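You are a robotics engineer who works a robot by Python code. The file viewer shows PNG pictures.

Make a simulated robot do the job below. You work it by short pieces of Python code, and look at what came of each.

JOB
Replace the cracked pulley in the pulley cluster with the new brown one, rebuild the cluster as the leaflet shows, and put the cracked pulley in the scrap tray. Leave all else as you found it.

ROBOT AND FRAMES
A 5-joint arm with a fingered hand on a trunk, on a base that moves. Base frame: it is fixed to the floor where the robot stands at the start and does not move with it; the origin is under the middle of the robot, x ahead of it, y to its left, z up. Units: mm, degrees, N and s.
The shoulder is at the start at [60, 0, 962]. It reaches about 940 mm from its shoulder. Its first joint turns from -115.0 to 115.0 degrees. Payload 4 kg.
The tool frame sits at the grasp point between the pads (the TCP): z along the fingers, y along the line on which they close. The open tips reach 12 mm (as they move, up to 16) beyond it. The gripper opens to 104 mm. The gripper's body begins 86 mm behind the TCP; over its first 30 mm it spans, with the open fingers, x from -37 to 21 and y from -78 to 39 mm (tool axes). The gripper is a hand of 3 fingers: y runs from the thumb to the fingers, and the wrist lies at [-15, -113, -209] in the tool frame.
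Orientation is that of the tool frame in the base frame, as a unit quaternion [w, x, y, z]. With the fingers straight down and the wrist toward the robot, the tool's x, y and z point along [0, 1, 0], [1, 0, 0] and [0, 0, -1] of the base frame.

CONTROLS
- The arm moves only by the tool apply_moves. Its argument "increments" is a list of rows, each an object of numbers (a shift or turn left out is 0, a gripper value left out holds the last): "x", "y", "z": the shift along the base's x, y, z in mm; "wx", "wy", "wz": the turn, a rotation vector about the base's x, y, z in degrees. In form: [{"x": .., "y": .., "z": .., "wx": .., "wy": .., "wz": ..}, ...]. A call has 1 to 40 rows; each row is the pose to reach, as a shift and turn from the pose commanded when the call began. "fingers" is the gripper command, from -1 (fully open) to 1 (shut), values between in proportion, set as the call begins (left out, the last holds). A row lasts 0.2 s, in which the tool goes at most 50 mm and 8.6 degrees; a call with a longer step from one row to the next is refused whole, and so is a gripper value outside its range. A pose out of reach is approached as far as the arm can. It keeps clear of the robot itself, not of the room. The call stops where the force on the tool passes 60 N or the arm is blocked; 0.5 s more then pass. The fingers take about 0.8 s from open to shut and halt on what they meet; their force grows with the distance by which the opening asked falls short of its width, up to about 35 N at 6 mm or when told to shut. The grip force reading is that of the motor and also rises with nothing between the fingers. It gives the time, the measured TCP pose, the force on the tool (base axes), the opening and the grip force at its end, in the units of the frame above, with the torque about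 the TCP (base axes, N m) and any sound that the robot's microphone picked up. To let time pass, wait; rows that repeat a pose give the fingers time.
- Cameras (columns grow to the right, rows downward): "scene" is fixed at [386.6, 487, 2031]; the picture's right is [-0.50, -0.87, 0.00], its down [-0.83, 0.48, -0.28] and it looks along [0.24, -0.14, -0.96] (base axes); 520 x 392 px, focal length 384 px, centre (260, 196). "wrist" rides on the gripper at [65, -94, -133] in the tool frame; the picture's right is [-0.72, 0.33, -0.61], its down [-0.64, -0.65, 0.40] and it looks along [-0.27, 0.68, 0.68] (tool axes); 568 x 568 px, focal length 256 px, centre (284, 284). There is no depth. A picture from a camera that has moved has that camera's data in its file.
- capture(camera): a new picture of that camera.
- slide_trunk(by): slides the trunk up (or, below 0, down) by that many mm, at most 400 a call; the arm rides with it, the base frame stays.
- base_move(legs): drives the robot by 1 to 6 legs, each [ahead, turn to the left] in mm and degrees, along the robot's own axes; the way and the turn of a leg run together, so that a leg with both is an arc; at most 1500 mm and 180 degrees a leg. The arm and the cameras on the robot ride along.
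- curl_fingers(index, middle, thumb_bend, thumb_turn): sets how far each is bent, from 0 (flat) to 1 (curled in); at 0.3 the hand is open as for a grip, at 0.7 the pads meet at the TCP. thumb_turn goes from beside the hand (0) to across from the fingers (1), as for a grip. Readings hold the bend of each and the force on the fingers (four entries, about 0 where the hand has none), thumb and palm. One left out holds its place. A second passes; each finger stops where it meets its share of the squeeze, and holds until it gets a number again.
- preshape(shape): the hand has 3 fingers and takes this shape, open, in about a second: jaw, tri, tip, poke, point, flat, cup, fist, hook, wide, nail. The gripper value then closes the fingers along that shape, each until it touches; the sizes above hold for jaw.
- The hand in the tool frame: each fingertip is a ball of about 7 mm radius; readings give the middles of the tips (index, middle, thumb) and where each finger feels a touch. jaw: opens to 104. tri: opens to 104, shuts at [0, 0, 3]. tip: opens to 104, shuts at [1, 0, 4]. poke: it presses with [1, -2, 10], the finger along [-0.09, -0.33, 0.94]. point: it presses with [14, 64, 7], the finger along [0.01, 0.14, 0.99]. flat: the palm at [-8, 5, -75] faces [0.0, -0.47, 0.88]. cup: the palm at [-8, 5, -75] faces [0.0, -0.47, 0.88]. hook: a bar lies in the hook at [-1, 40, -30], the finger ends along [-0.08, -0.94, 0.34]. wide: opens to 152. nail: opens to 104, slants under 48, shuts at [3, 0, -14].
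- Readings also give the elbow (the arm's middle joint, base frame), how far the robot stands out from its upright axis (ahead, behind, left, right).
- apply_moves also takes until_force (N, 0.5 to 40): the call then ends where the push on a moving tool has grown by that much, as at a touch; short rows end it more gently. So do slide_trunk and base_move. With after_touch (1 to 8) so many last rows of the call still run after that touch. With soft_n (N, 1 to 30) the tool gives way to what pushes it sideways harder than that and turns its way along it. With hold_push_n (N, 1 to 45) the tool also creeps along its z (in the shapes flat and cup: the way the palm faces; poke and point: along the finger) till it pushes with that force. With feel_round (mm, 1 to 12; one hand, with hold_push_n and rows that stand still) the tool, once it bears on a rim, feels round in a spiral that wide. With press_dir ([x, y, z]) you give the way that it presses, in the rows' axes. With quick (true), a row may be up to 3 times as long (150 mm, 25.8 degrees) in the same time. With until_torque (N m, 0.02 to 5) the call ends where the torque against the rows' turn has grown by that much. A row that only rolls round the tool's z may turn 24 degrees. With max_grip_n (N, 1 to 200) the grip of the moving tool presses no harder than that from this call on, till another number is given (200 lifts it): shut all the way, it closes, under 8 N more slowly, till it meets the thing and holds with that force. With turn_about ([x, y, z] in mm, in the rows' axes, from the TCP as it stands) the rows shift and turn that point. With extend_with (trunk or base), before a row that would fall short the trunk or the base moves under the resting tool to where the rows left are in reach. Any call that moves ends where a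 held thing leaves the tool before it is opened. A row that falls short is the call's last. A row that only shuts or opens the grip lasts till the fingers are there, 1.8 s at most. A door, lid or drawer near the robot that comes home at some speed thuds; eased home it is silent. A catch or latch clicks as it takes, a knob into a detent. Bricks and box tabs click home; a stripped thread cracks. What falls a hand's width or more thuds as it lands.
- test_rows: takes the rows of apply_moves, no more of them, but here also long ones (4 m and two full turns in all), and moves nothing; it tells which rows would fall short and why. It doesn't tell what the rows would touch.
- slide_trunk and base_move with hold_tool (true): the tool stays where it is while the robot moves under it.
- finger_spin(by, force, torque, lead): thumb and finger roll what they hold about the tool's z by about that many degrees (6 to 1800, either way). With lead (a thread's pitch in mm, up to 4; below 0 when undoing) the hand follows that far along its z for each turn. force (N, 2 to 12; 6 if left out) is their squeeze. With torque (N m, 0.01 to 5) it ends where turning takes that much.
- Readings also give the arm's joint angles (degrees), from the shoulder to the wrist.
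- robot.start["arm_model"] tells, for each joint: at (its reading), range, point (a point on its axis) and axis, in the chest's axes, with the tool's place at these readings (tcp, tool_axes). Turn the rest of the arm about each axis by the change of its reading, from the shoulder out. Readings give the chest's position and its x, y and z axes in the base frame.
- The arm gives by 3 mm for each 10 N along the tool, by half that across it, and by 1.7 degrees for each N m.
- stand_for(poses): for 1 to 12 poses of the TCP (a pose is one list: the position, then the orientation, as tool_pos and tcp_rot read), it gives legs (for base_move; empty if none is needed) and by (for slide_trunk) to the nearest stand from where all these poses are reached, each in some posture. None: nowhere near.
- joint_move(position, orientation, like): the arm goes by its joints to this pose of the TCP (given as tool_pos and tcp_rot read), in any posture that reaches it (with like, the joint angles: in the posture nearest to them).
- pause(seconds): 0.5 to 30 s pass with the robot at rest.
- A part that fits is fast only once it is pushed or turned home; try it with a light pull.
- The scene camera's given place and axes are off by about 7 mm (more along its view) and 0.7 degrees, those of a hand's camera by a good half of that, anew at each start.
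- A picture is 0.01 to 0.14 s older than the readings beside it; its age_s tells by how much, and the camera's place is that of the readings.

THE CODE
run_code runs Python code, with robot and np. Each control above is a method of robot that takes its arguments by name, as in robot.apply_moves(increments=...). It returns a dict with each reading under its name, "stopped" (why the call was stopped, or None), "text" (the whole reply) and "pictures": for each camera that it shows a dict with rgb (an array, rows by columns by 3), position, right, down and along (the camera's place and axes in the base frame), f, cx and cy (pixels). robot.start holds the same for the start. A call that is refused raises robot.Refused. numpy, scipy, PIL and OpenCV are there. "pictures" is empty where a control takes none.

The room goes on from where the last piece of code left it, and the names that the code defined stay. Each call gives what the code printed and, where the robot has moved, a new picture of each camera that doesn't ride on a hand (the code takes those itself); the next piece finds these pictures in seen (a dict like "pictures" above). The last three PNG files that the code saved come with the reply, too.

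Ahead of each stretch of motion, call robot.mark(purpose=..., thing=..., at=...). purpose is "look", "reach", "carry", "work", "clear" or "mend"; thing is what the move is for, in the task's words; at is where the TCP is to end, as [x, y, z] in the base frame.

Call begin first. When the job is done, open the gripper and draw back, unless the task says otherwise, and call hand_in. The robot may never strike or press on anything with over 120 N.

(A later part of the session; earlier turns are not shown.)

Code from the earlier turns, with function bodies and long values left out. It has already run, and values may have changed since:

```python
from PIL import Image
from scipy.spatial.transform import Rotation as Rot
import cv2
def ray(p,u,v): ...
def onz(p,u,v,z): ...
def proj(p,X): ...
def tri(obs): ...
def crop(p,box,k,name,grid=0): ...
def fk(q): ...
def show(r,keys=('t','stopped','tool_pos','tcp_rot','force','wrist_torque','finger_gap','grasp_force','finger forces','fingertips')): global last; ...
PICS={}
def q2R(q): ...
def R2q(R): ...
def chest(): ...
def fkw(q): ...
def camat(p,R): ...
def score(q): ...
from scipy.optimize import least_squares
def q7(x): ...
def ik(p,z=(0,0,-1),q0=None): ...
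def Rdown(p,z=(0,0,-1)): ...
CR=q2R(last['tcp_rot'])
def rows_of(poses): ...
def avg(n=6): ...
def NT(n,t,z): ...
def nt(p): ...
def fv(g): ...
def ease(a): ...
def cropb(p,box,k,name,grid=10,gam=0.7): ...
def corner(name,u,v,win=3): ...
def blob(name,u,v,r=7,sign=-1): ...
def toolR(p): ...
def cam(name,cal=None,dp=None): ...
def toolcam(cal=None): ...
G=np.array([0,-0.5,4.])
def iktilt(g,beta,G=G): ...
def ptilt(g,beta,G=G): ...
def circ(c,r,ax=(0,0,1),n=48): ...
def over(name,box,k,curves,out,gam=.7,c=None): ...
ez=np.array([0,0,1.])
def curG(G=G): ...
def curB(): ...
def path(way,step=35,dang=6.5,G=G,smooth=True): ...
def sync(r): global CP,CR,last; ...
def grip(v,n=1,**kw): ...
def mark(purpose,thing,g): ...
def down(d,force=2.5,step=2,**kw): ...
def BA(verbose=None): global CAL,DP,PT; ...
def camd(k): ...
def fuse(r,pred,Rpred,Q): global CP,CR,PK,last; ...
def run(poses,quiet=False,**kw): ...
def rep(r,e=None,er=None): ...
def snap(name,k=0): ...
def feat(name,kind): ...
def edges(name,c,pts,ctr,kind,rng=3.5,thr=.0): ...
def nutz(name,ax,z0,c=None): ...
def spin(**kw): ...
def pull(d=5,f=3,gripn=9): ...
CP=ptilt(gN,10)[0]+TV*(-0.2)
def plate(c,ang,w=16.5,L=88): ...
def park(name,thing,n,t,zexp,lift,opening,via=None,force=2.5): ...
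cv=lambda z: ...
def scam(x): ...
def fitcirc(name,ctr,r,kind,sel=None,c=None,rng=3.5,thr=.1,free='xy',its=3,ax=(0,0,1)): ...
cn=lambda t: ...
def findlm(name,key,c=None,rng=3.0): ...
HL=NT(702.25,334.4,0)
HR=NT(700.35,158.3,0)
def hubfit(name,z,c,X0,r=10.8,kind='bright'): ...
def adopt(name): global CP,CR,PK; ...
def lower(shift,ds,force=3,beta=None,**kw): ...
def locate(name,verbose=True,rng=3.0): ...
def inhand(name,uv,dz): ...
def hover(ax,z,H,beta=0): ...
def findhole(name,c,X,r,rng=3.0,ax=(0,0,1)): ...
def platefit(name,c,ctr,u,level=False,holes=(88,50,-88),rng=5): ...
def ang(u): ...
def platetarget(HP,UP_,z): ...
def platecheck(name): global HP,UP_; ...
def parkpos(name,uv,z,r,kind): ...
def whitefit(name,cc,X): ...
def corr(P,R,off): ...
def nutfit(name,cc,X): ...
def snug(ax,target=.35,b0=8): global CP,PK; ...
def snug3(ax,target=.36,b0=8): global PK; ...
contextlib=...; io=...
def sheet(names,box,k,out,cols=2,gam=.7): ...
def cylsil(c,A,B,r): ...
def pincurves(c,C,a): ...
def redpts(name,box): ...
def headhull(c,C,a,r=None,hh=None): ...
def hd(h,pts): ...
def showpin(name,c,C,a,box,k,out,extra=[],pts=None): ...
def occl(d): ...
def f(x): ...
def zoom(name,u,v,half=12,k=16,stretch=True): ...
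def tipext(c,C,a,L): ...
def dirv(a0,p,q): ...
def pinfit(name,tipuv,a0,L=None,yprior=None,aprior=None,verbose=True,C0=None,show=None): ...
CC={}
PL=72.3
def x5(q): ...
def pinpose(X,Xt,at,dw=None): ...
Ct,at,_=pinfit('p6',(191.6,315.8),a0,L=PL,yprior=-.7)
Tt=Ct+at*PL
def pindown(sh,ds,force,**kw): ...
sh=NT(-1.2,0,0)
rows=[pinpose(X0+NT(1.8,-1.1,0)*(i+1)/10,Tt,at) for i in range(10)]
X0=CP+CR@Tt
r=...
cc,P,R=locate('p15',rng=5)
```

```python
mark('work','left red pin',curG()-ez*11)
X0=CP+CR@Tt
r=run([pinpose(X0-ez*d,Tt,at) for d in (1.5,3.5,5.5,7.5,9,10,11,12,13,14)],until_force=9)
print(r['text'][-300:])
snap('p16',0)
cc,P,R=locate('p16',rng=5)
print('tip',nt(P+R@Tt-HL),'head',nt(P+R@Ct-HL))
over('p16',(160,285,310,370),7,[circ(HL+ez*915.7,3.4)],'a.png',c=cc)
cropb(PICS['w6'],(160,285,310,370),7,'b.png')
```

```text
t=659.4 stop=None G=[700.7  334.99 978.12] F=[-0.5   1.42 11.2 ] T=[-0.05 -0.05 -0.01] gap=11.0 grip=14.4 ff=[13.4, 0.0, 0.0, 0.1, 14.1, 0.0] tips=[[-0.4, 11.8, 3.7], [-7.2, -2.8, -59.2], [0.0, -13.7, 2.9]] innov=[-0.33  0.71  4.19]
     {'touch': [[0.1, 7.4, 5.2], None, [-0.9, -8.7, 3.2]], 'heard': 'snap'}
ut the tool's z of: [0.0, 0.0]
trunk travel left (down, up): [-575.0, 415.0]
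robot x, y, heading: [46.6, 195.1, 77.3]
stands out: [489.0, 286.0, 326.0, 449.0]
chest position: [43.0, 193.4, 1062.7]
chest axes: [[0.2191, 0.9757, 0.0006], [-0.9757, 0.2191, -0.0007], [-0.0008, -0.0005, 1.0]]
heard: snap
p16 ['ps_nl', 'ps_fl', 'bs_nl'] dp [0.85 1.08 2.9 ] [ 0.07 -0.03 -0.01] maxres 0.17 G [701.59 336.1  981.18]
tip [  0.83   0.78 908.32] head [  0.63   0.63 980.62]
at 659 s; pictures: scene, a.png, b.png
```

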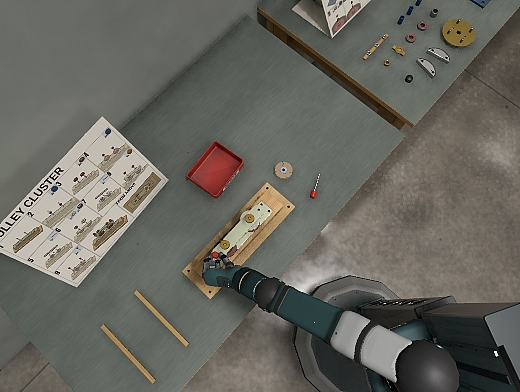

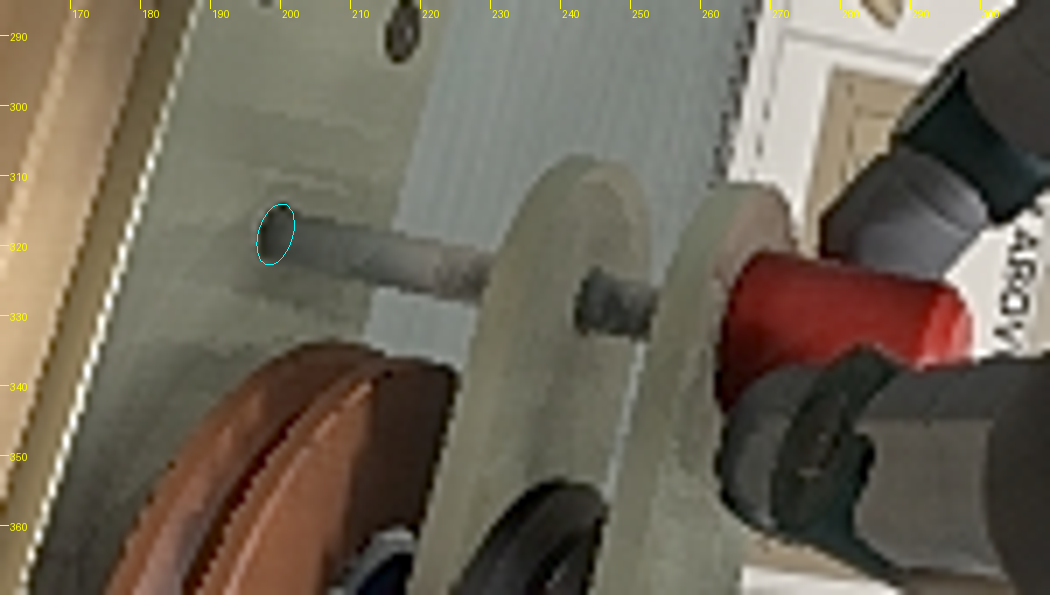

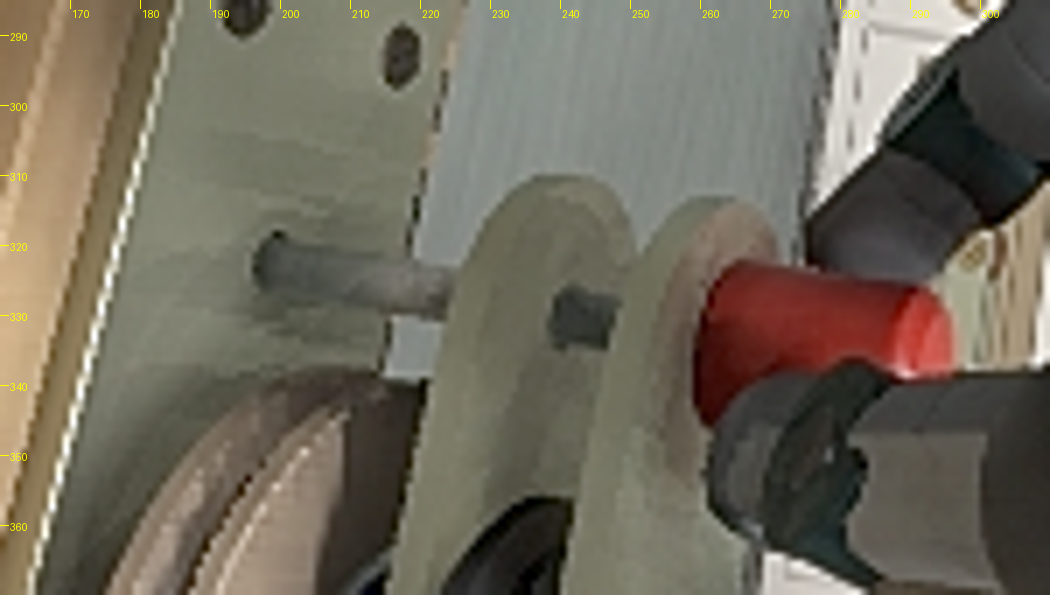

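```python
def headz(name,Hh,box=None,rng=5):
    with contextlib.redirect_stdout(io.StringIO()):
        c_=locate(name,rng=rng)[0]
    allp=redpts(name,np.array((245,300,315,365)));x=np.array([0,0,982.5,8.6,10.9])
    for th in(-3,-1.5,-.7,-.5):
        d=hd(headhull(c_,Hh+x[:3],-ez,x[3],x[4]),allp);pts=allp[d>th]
        def f(x):
            e=hd(headhull(c_,Hh+x[:3],-ez,x[3],x[4]),pts)/.3;e=np.sign(e)*np.sqrt(2*(np.sqrt(1+e*e)-1))
            return np.r_[e*.25,x[:2]/.25,(x[3]-8.6)/.15,(x[4]-10.9)/.3]
        x=least_squares(f,x).x
    return np.round(np.r_[nt(x[:3]),x[3:]],2)
for k in('w5','w6','p16'): print(k,headz(k,HL))
mark('work','left red pin',curG()+ez*6)
X0=CP+CR@Tt
r=run([pinpose(X0+ez*d,Tt,at) for d in (2,4,5,6,6,6)])
snap('p17',0);print('p17',headz('p17',HL))
```

```text
w5 [ -0.02  -0.21 983.94   8.63  11.01]
w6 [ -0.03   0.23 983.09   8.7   11.43]
p16 [ -0.03   0.13 981.87   8.66  11.35]
t=660.7 stop=None G=[700.88 335.08 983.45] F=[-0.11 -1.01  2.4 ] T=[-0.03 -0.01  0.  ] gap=10.7 grip=15.0 ff=[13.1, 0.0, 0.0, 0.0, 12.9, 0.1] tips=[[0.3, 12.7, 4.3], [-7.2, -2.8, -59.2], [1.1, -14.0, 2.9]] innov=[ 0.24 -0.01 -2.47]
     {'mean force': [1.1, -0.13, 3.21], 'touch': [[0.8, 7.7, 5.2], None, [-0.5, -8.7, 4.1]]}
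p17 [ -0.02   0.18 982.01   8.67  11.21]
at 661 s; pictures: scene
```

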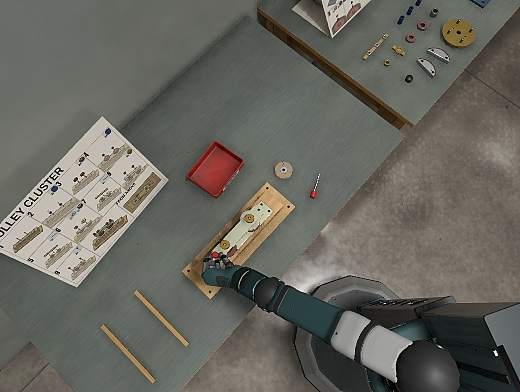

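```python
mark('work','left red pin',curG()+ez*3.5)
X0=CP+CR@Tt
r=run([pinpose(X0+ez*d,Tt,at) for d in (1.2,2.4,3.4,3.4,3.4)])
snap('p18',0);print('p18',headz('p18',HL))
```

```text
t=661.8 stop=None G=[700.91 335.33 986.02] F=[-0.6  -0.23 -2.  ] T=[-0.02  0.04  0.02] gap=10.4 grip=15.1 ff=[13.1, 0.0, 0.0, 0.0, 12.7, 0.0] tips=[[0.3, 12.7, 4.3], [-7.2, -2.8, -59.2], [1.1, -14.0, 2.9]] innov=[ 0.58  0.93 -3.59]
     {'mean force': [0.78, -0.4, -1.83], 'touch': [[-0.2, 9.2, 4.4], None, [-0.5, -8.2, 4.2]]}
p18 [ -0.     0.02 982.77   8.6   10.91]
at 662 s; pictures: scene
```

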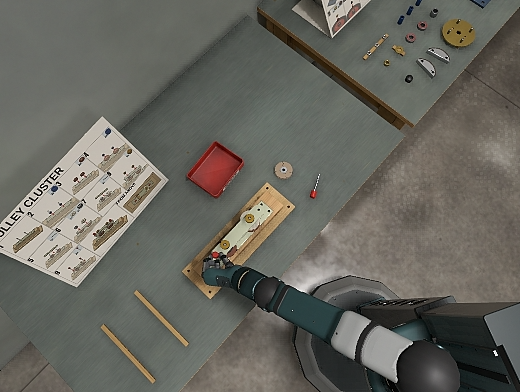

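```python
g=curG()
mark('clear','left red pin',g+ez*35)
r=grip(fv(29))
snap('p19',0);print('p19',headz('p19',HL))
tgt=NT(624.4,-9.0,893)
b0=curB();print(b0)
X0=CP+CR@Tt
first=[pinpose(X0+ez*d,Tt,at) for d in (3,10,22)]
pp=path([(g+ez*45+NT(-3,-3,0),b0),(NT(650,220,1045),47),(NT(625,20,1010),50),(NT(624.4,-9,940),50),(tgt,50)],step=42)
pp=[p for p in pp if not((p[0]+p[1]@G)[2]<g[2]+30 and np.linalg.norm((p[0]+p[1]@G-g)[:2])<10)]
print(len(pp),[nt(p[0]+p[1]@G) for p in pp[:3]])
mark('reach','right red pin',tgt)
run(first+pp)
snap('q1',2)
cc,P,R=locate('q1',rng=5)
cropb(PICS['q1'],(220,300,340,420),8,'a.png')
```

```text
t=663.1 stop=None G=[701.02 335.4  985.48] F=[ 0.03  0.1  -1.1 ] T=[0.03 0.01 0.01] gap=31.1 grip=0.1 ff=[0.0, 0.1, 0.0, 0.0, 0.1, 0.0] tips=[[0.0, 22.0, 4.1], [-9.2, -3.5, -47.5], [-0.7, -22.6, 3.5]] innov=[ 0.72  0.51 -2.67]
     {'mean force': [-0.17, -0.11, -0.65]}
p19 [ -0.16   1.74 982.82   9.58  10.88]
44.801511607371836
15 [array([ 696.12,  327.76, 1027.65]), array([ 685.97,  304.34, 1034.5 ]), array([ 674.29,  276.96, 1037.91])]
t=667.2 stop=None G=[624.53  -8.54 893.05] F=[ 0.7  -0.12 -0.5 ] T=[ 0.02 -0.02  0.01] gap=30.9 grip=0.0 ff=[0.0, 0.1, 0.0, 0.0, 0.0, 0.1] tips=[[0.0, 22.0, 4.1], [-8.8, -3.7, -45.9], [-0.7, -22.6, 3.5]] innov=[0.43 1.31 0.13]
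q1 ['bs_nr'] dp [-0.18 -0.72 -0.33] [-0.    0.   -0.01] maxres 0.0 G [624.33  -9.28 892.71]
at 667 s; pictures: scene, q1.png, a.png
```

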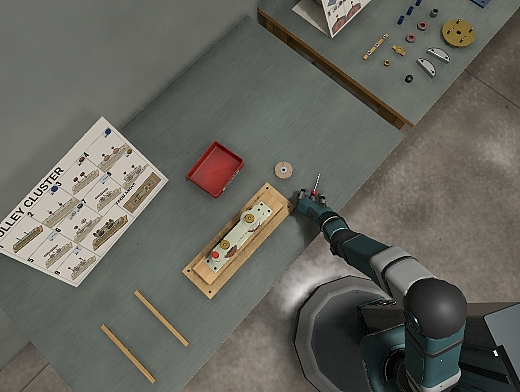

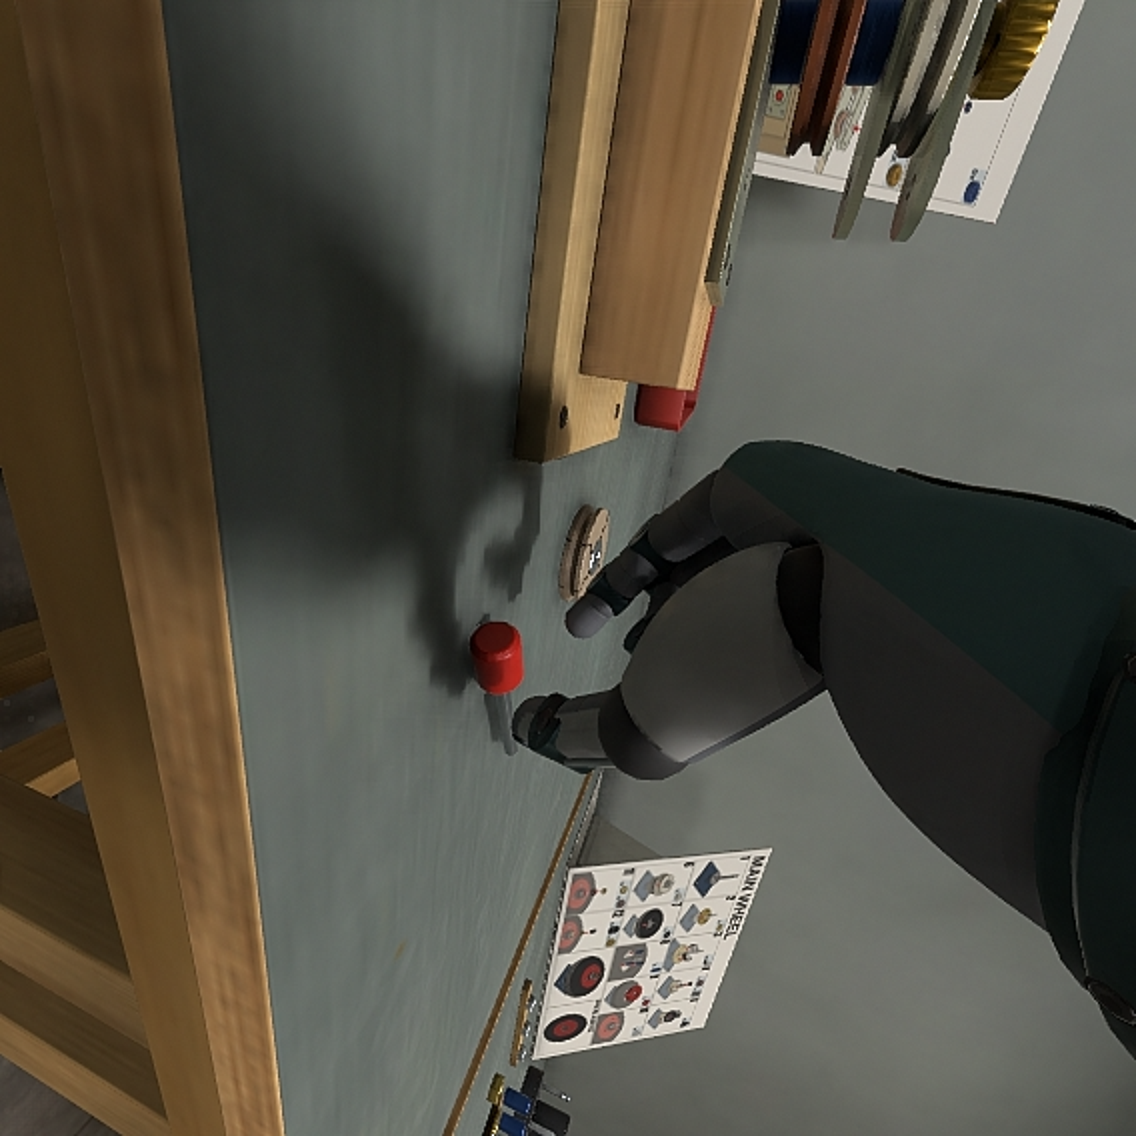

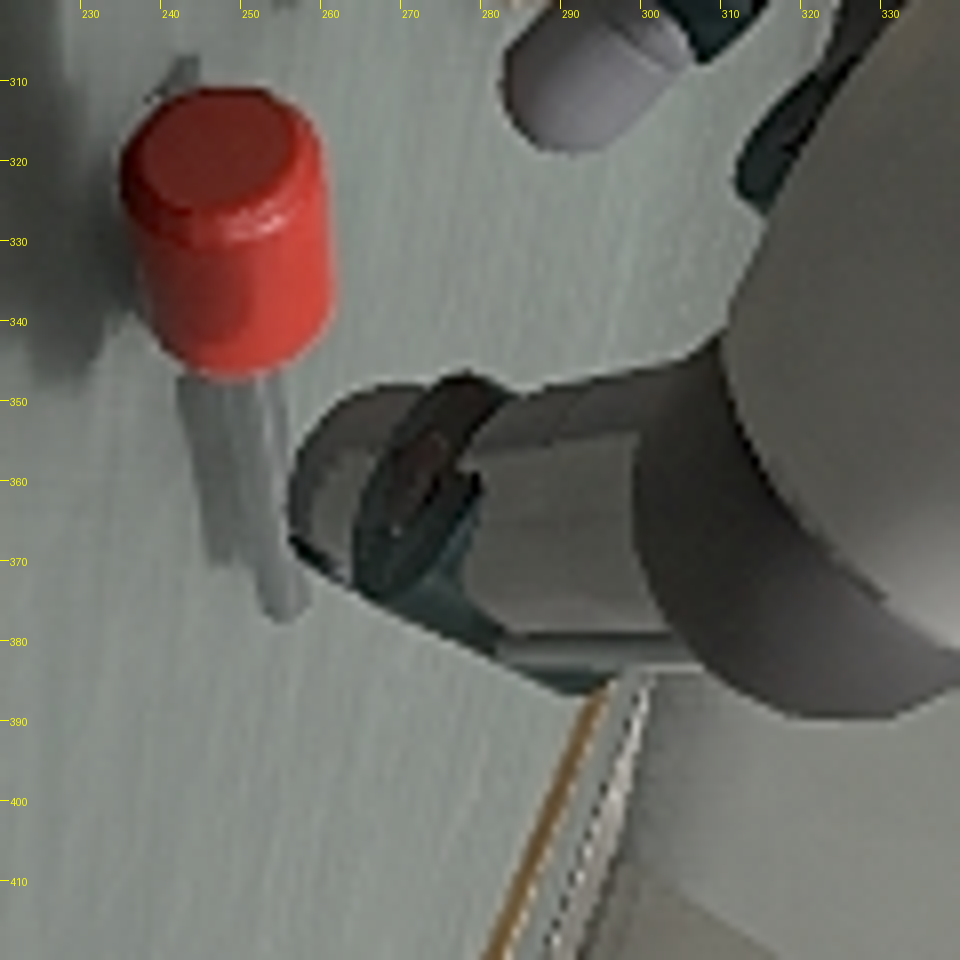

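```python
def redpts2(name,ctr,half=30):
    box=np.array([max(int(ctr[0])-half,0),max(int(ctr[1])-half,0),min(int(ctr[0])+half,568),min(int(ctr[1])+half,568)])
    a=PICS[name]['rgb'][box[1]:box[3],box[0]:box[2]].astype(np.float32)
    k=8;F=(a[...,0]-.5*(a[...,1]+a[...,2]));F=cv2.resize(F,None,fx=k,fy=k,interpolation=cv2.INTER_CUBIC)
    loc=cv2.dilate(F,np.ones((25,25)));m=((F>.5*loc)&(loc>25)&(F>12)).astype(np.uint8)
    m=cv2.morphologyEx(m,cv2.MORPH_CLOSE,np.ones((17,17)))
    n,lab,st,ce=cv2.connectedComponentsWithStats(m);c0=(np.array(ctr)-box[:2])*k
    i=1+np.argmin([np.linalg.norm(ce[j]-c0)+(1e4 if st[j,4]<2000 else 0) for j in range(1,n)])
    cs=max(cv2.findContours((lab==i).astype(np.uint8),cv2.RETR_EXTERNAL,cv2.CHAIN_APPROX_NONE)[0],key=len)[::4,0]
    return (cs+.5)/k+box[:2]
CC['q1']=cc
Cg=NT(624.4,-9.3,870);ag=NT(.39,-.92,0)
ims=[]
for k in('x1','x2','s0','q1'):
    u=proj(CC[k],Cg+ag*PL);print(k,proj(CC[k],Cg),u);ims.append(zoom(k,int(u[0]),int(u[1]),12,16))
Image.fromarray(np.vstack([np.hstack(ims[:2]),np.hstack(ims[2:])])).save('a.png')
```

```text
x1 [405.35 400.61] [434.36 400.07]
x2 [428.84 399.66] [456.65 398.84]
s0 [453.03 572.98] [486.17 552.13]
q1 [250.14 324.47] [257.01 372.73]
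at 667 s; pictures: a.png
```

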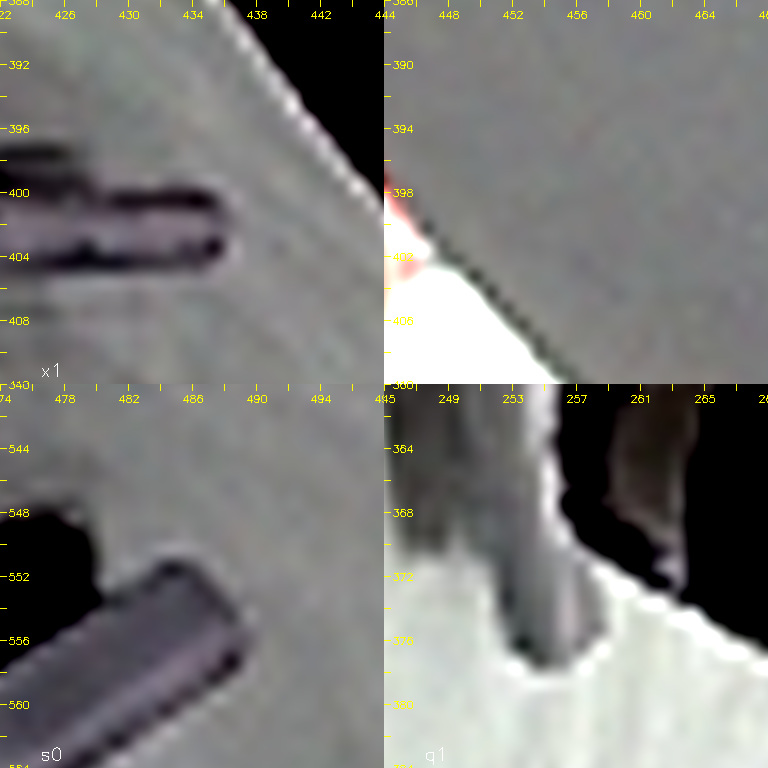

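```python
tips_={'x1':(436.2,402.2),'s0':(488.3,553.4),'q1':(255.2,377.9)}
hp={k:redpts2(k,proj(CC[k],Cg)+[1,2]) for k in('x1','q1')}
def f(x):
    C=x[:3];a=np.array([np.cos(x[3])*np.cos(x[4]),np.sin(x[3])*np.cos(x[4]),np.sin(x[4])]);out=[]
    cq=dict(CC['q1']);cq['position']=cq['position']+x[5:8]
    for k in tips_:
        c_=cq if k=='q1' else CC[k]
        out+=list((tipext(c_,C,a,PL)-tips_[k])/(.3 if k=='q1' else .7))
        if k in hp: out+=list(hd(headhull(c_,C,a,8.7,10.9),hp[k])/.3*(.2 if k=='q1' else .12))
    return np.r_[out,(x[2]-870)/.5,x[4]/.02,x[5:8]/.8]
o=least_squares(f,np.r_[Cg,np.arctan2(ag[1],ag[0]),0,0,0,0],loss='soft_l1');x=o.x
C=x[:3];a=np.array([np.cos(x[3])*np.cos(x[4]),np.sin(x[3])*np.cos(x[4]),np.sin(x[4])])
print(nt(C),np.round(nt(a),3).tolist(),'camshift',nt(x[5:8]),o.cost)
P1=P+x[5:8];print('G',nt(P1+R@G),'a tool',np.round(R.T@a,3).tolist(),'C rel G in tool',R.T@(C-P1-R@G))
cq=dict(CC['q1']);cq['position']=cq['position']+x[5:8]
HRAD,HH=8.7,10.9
showpin('q1',cq,C,a,np.array((220,300,300,390)),9,'a.png',pts=hp['q1'])
showpin('x1',CC['x1'],C,a,np.array((385,385,445,420)),12,'b.png',pts=hp['x1'])
```

```text
[623.07 -12.53 869.58] [0.384, -0.923, -0.013] camshift [-0.77  0.05 -0.2 ] 5.894882354484695
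G [623.56  -9.23 892.51] a tool [-0.633, -0.01, 0.774] C rel G in tool [15.75 -1.69 16.93]
at 667 s; pictures: a.png, b.png
```

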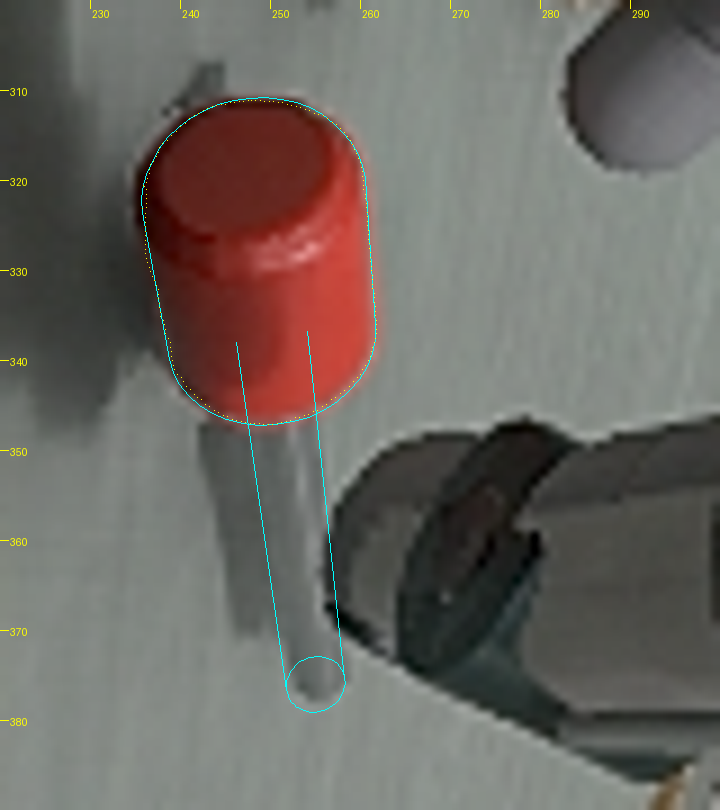

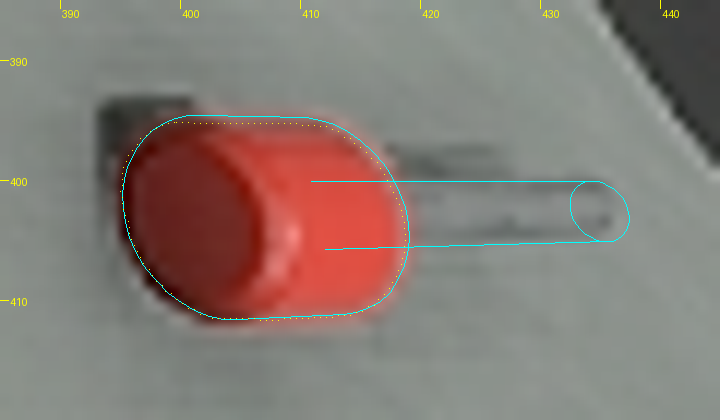

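```python
tgt=C-a*1.5;tgt[2]=869.9
gr=P1+R@G;d=tgt-gr;g=curG()
print(nt(d))
mark('reach','right red pin',tgt)
r=run([ptilt(g+d*[f1,f1,f2],50) for f1,f2 in((.4,.15),(.9,.45),(1,.7),(1,.86),(1,.95),(1,1))],until_force=3)
snap('q2',0)
cc,P,R=locate('q2',rng=5)
pts=redpts2('q2',(281,334))
def f(x):
    c_=dict(cc);c_['position']=cc['position']+x
    return np.r_[occl(hd(headhull(c_,C,a,8.7,10.9),pts))/.3*.2,x/1.0]
o=least_squares(f,np.zeros(3),loss='soft_l1');P2=P+o.x
print('G',nt(P2+R@G),'head rel G',nt(C-P2-R@G),'along pin',(C-P2-R@G)@a,'tool',R.T@(C-P2))
c_=dict(cc);c_['position']=cc['position']+o.x
showpin('q2',c_,C,a,np.array((240,295,320,390)),9,'a.png',pts=pts)
```

```text
[ -1.06  -1.91 -22.61]
t=668.9 stop=None G=[623.26 -10.3  869.98] F=[ 0.23 -0.28  0.3 ] T=[-0.02  0.02 -0.02] gap=30.9 grip=0.0 ff=[0.1, 0.0, 0.0, 0.0, 0.5, 0.0] tips=[[0.0, 22.0, 4.1], [-8.8, -3.7, -45.9], [-0.7, -22.6, 3.5]] innov=[-0.72  0.57 -1.61]
     {'touch': [None, None, [4.1, -26.0, 11.8]]}
q2 [] dp [0. 0. 0.] [0. 0. 0.] maxres 0.0 G [623.26 -10.3  869.98]
G [622.   -11.55 867.61] head rel G [ 1.08 -0.98  1.97] along pin 1.2938300409800243 tool [-2.36  0.11  3.75]
at 669 s; pictures: scene, a.png
```

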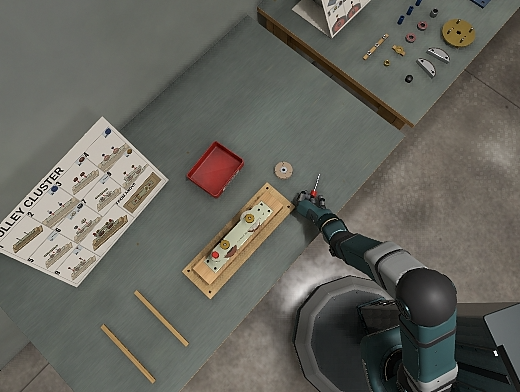

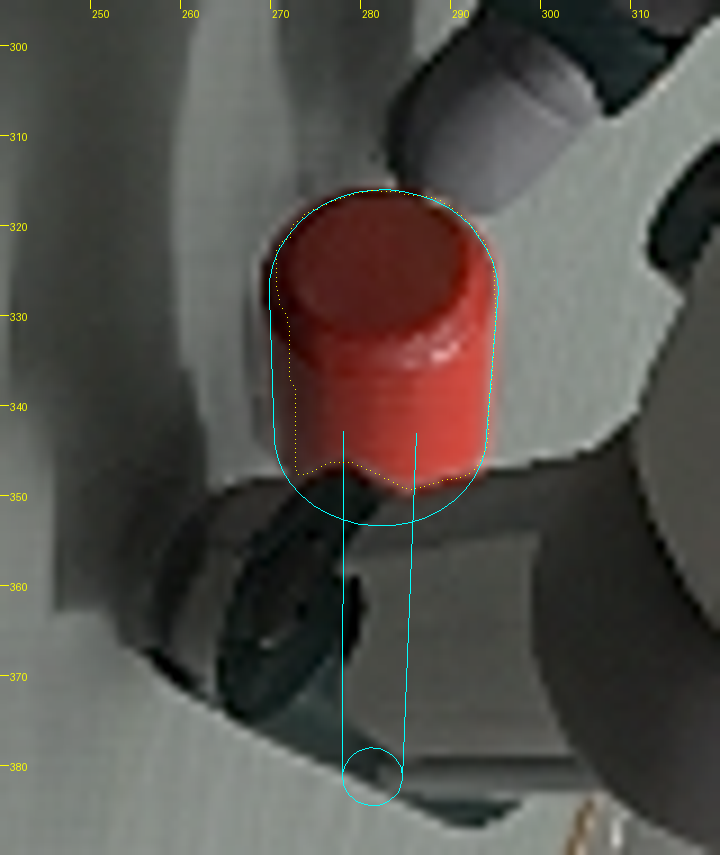

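```python
g=curG()
mark('reach','right red pin',g+ez*1.5)
r=run([ptilt(g+ez*1.5+NT(.4,.2,0),50)]*6,fingers=1,max_grip_n=11)
snap('q3',0)
cropb(PICS['q3'],(240,295,320,395),9,'a.png')
```

```text
t=670.6 stop=None G=[623.54 -10.2  870.85] F=[-0.74 -1.02  0.4 ] T=[0.01 0.01 0.01] gap=13.1 grip=11.4 ff=[9.8, 0.0, 0.0, 0.0, 9.8, 0.0] tips=[[1.4, 11.8, 4.8], [-8.8, -2.9, -53.1], [0.7, -15.7, 3.6]] innov=[-0.49 -0.44 -2.65]
     {'mean force': [-0.05, 0.13, 0.26], 'touch': [[-1.1, 8.1, 3.9], None, [0.5, -9.6, 3.0]]}
at 671 s; pictures: scene, a.png
```

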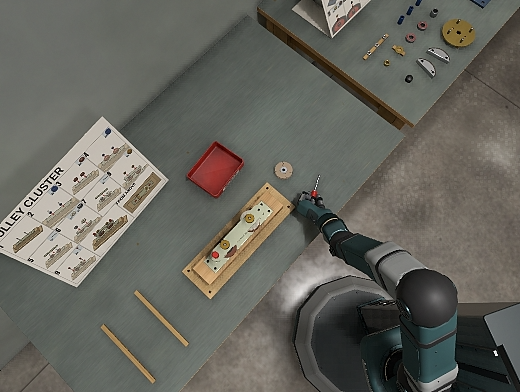

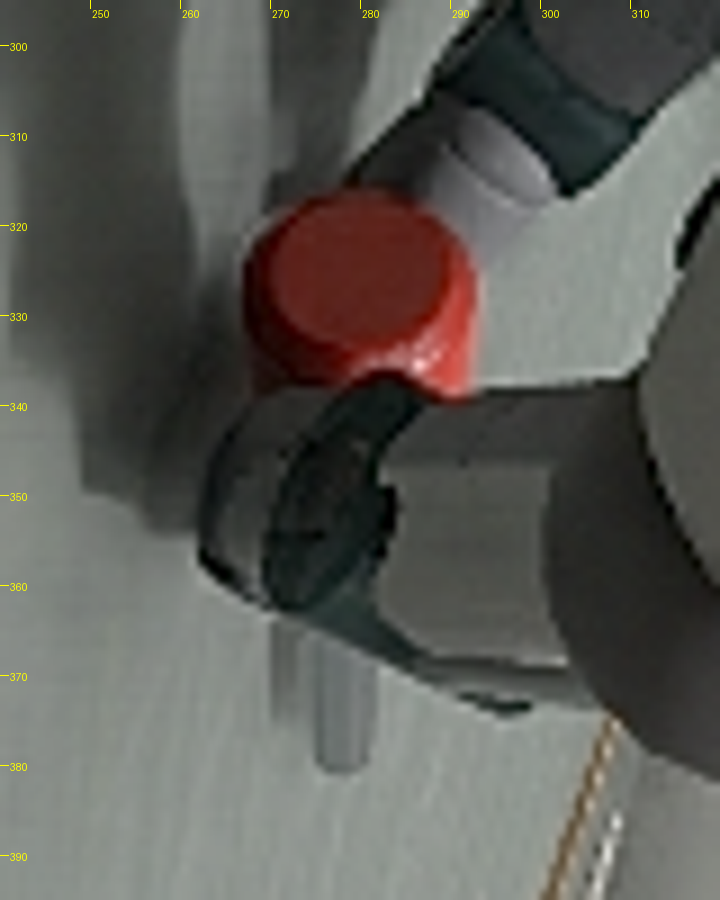

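```python
tgt=HR+NT(.6,.3,1053)
mark('carry','right red pin',tgt)
g=curG()
pp=path([(np.r_[g[:2],895],50),(NT(626,-5,960),39),(NT(648,55,1055),-8),(NT(688,138,1073),-35),(tgt+ez*10,-40),(tgt,-40)],step=42)
print(len(pp))
run(pp)
snap('q4',2)
cc,P,R=locate('q4',rng=5)
cropb(PICS['q4'],(230,300,330,430),8,'a.png')
```

```text
32
t=677.5 stop=None G=[ 701.08  158.57 1052.24] F=[-1.17  0.27  0.1 ] T=[ 0.02 -0.03  0.02] gap=12.5 grip=11.3 ff=[10.0, 0.1, 0.0, 0.1, 10.0, 0.1] tips=[[1.4, 11.8, 4.8], [-8.8, -2.1, -58.9], [0.7, -15.7, 3.6]] innov=[ 0.5  -0.06 -2.46]
     {'touch': [[0.1, 7.5, 4.1], None, [0.1, -9.3, 2.8]]}
q4 ['ps_nr', 'bs_nr'] dp [-0.15  0.16  0.49] [ 0.01  0.02 -0.04] maxres 0.07 G [ 700.85  158.72 1052.69]
at 677 s; pictures: scene, q4.png, a.png
```

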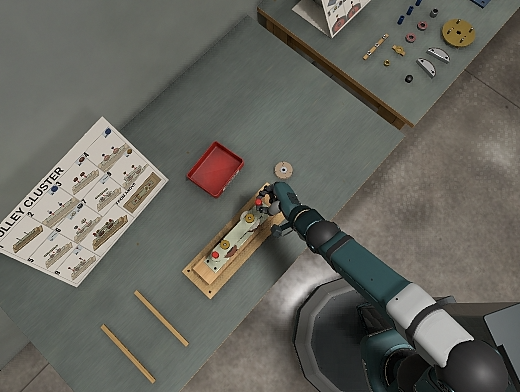

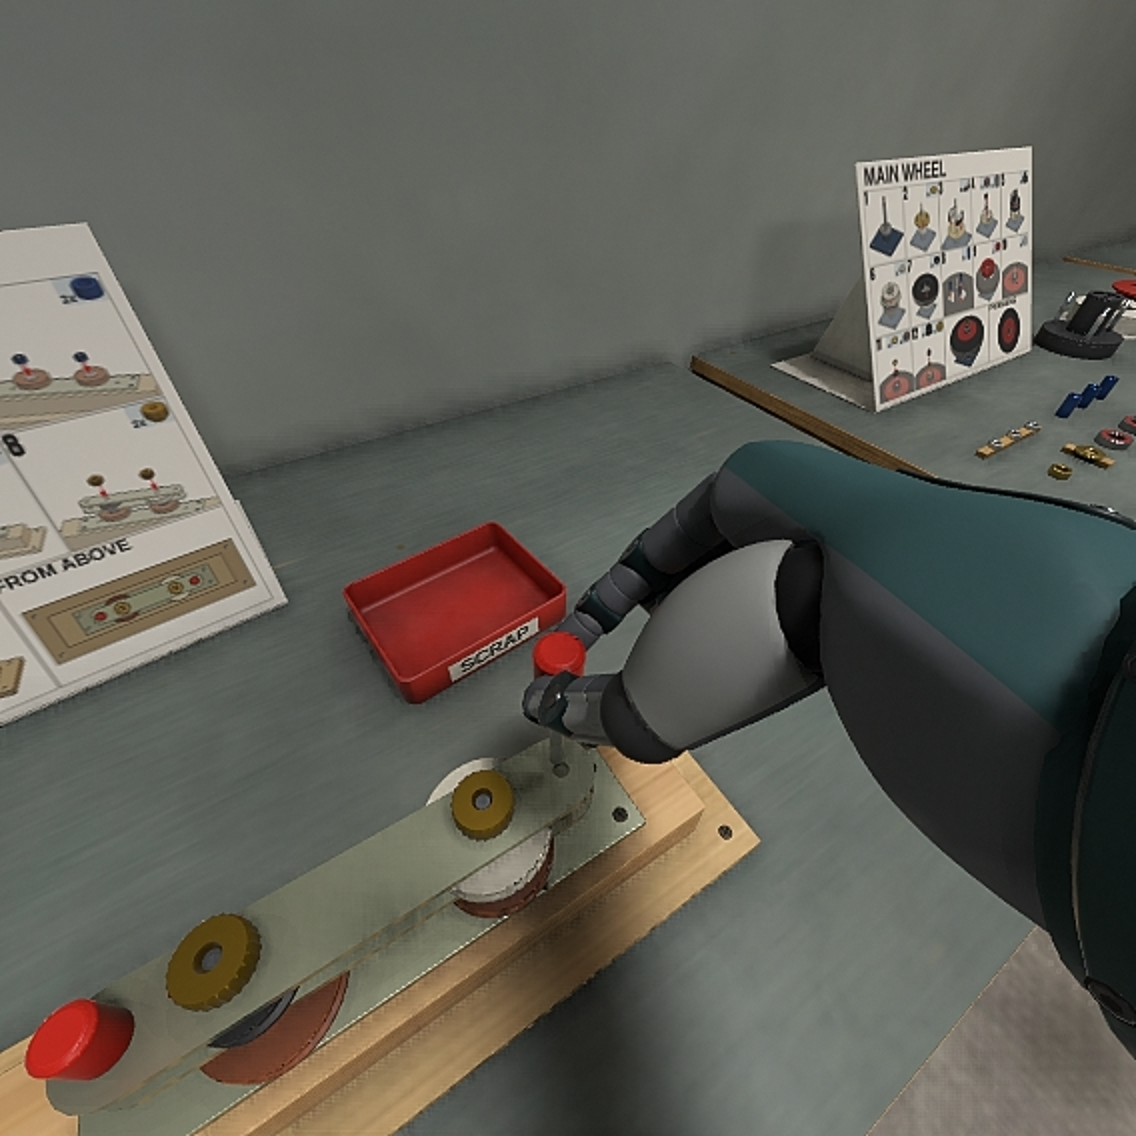

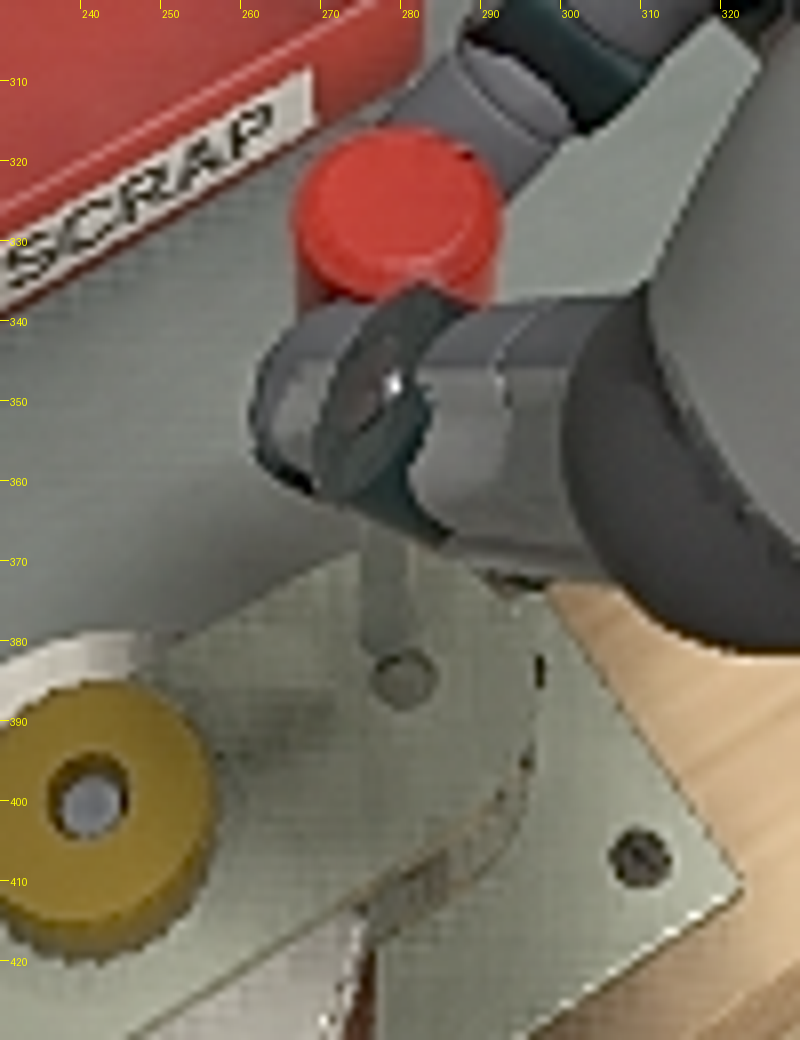

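```python
ims=[zoom('q3',278,378,12,20),zoom('q4',278,380,12,20),zoom('w15',280,386,12,20)]
Image.fromarray(np.hstack(ims)).save('b.png')
a1=np.array([-.64,0,.77]);a1/=np.linalg.norm(a1)
def redpts(name,box): return redpts2(name,(280,333),20)
for nm,uv in(('q3',(278.0,380.9)),('q4',(277.9,381.3))):
    for yp in(-.8,-1.5):
        Ct,at,_=pinfit(nm,uv,a1,L=PL,yprior=yp,C0=[0,yp,4],show='a.png')
        if nm=='q4': print('   head',nt(P+R@Ct-HR),'tip',nt(P+R@(Ct+at*PL)-HR))
uv,s_,k_=findhole('q4',cc,HR+NT(1,.4,971.6),3.8);print(uv,nt(onz(cc,*uv,971.6)-HR),s_,k_)
showpin('q4',toolcam(),Ct,at,np.array((240,300,320,400)),9,'a.png',pts=redpts('q4',0))
```

```text
q3 C [-0.75 -0.8   4.03] a [-0.611, 0.015, 0.791] L,r,hh [72.3   8.61 10.6 ] cost 0.8 92
q3 C [-0.33 -1.5   3.16] a [-0.61, 0.019, 0.792] L,r,hh [72.3   8.59 10.6 ] cost 0.7 91
q4 C [ 4.18 -0.8  -0.63] a [-0.633, -0.033, 0.774] L,r,hh [72.3   8.85 10.6 ] cost 26.9 87
   head [   0.51    0.8  1058.92] tip [ -0.3    3.26 986.67]
q4 C [ 4.51 -1.5  -1.27] a [-0.632, -0.028, 0.774] L,r,hh [72.3   8.86 10.6 ] cost 25.7 83
   head [  -0.06    1.24 1059.63] tip [ -0.57   3.42 987.36]
[280.29 384.44] [  0.88   0.3  971.6 ] 0.46 0.99
at 677 s; pictures: b.png, a.png
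```

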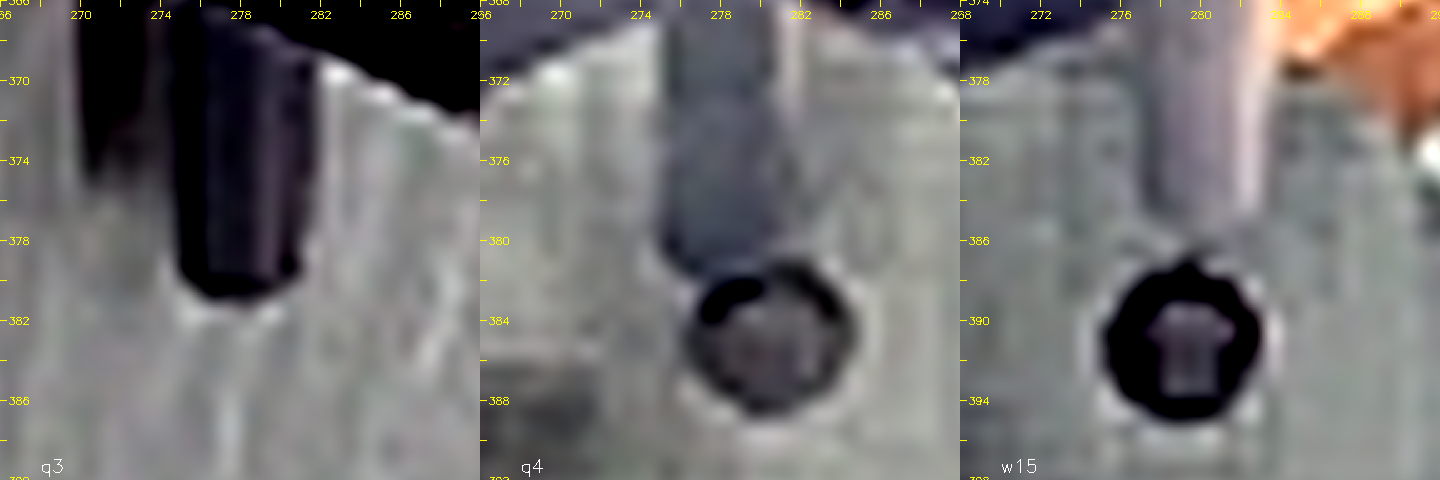

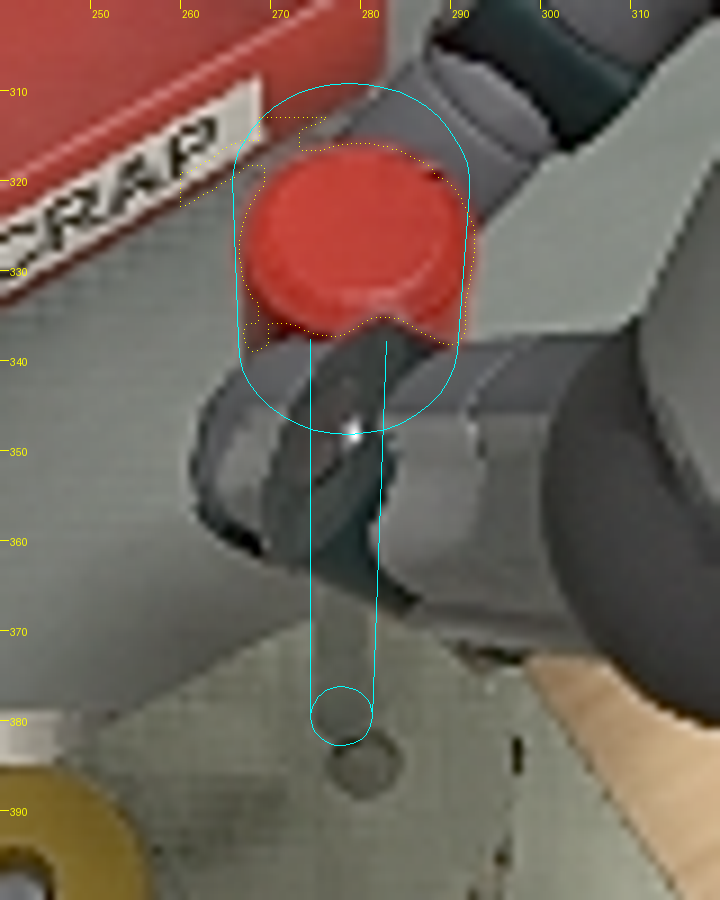

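```python
C3,a3,_=pinfit('q3',(278.0,380.9),a1,L=PL,yprior=-1,C0=[0,-1,4])
h3=headhull(toolcam(),C3,a3,8.6,10.6)
def redpts(name,box):
    p=redpts2(name,(280,333),20);return p[hd(h3,p)<1.2]
Ct,at,_=pinfit('q4',(278.1,382.2),a1,L=PL,yprior=-1,C0=C3)
Tt=Ct+at*PL
print('   head',nt(P+R@Ct-HR),'tip',nt(P+R@Tt-HR))
showpin('q4',toolcam(),Ct,at,np.array((240,300,320,400)),9,'a.png',pts=redpts('q4',0))
TOPR=HR+NT(.7,.3,0)
off=(P+R@Tt)-(CP+CR@Tt);print('off',nt(off))
goal=TOPR+ez*974.5
Pn,Rn=pinpose(goal-off*.7,Tt,at)
print(nt(Pn+Rn@G),np.degrees(Rot.from_matrix(Rn@CR.T).as_rotvec()))
```

```text
q3 C [-0.63 -1.    3.78] a [-0.611, 0.016, 0.792] L,r,hh [72.3  8.6 10.6] cost 0.8 92
q4 C [-0.24 -1.    4.02] a [-0.621, -0.0, 0.784] L,r,hh [72.3   8.67 10.6 ] cost 1.1 94
   head [   0.08    0.7  1052.52] tip [  1.64   2.01 980.25]
off [-0.25  0.16  0.45]
[ 701.66  158.21 1046.65] [-1.36  0.88  0.99]
at 677 s; pictures: a.png
```

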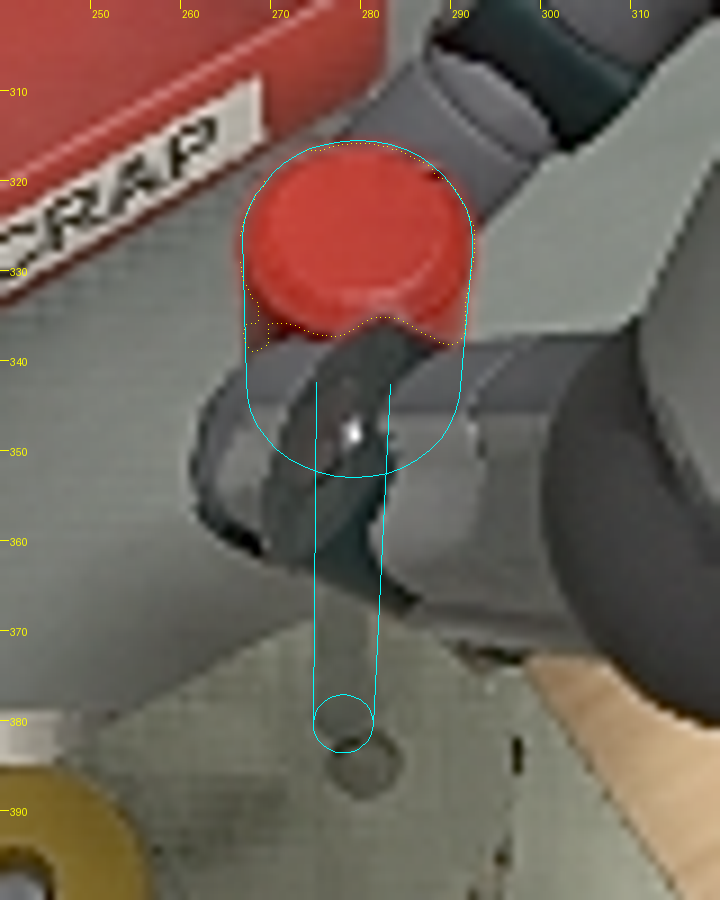

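```python
mark('carry','right red pin',Pn+Rn@G)
Pm,Rm=pinpose(goal-off*.7+ez*2.5,Tt,at)
r=run([(Pm,Rm),(Pn,Rn)],until_force=2)
snap('q5',0)
cc,P,R=locate('q5',rng=5)
print('   head',nt(P+R@Ct-HR),'tip',nt(P+R@Tt-HR))
over('q5',(255,355,305,405),18,[circ(HR+NT(.9,.3,971.6),3.8),circ(P+R@Tt,3),circ((P+R@Tt)*[1,1,0]+ez*971.6,3)],'a.png',c=cc)
Image.fromarray(zoom('q5',278,380,12,24)).save('b.png')
```

```text
t=678.2 stop=None G=[ 701.74  158.39 1046.53] F=[ 0.02  0.73 -0.7 ] T=[0.   0.04 0.  ] gap=12.5 grip=11.3 ff=[10.0, 0.0, 0.0, 0.1, 10.0, 0.1] tips=[[1.4, 11.8, 4.8], [-8.8, -2.1, -58.9], [0.7, -15.7, 3.6]] innov=[ 0.32  0.71 -0.48]
     {'touch': [[0.3, 8.6, 3.6], None, [0.1, -8.6, 2.1]]}
q5 ['ps_nr', 'bs_nr'] dp [ 0.52 -0.19  0.67] [ 0.02  0.02 -0.06] maxres 0.15 G [ 702.17  158.17 1047.15]
   head [   1.39    0.15 1046.99] tip [  1.4    0.21 974.69]
at 678 s; pictures: scene, a.png, b.png
```

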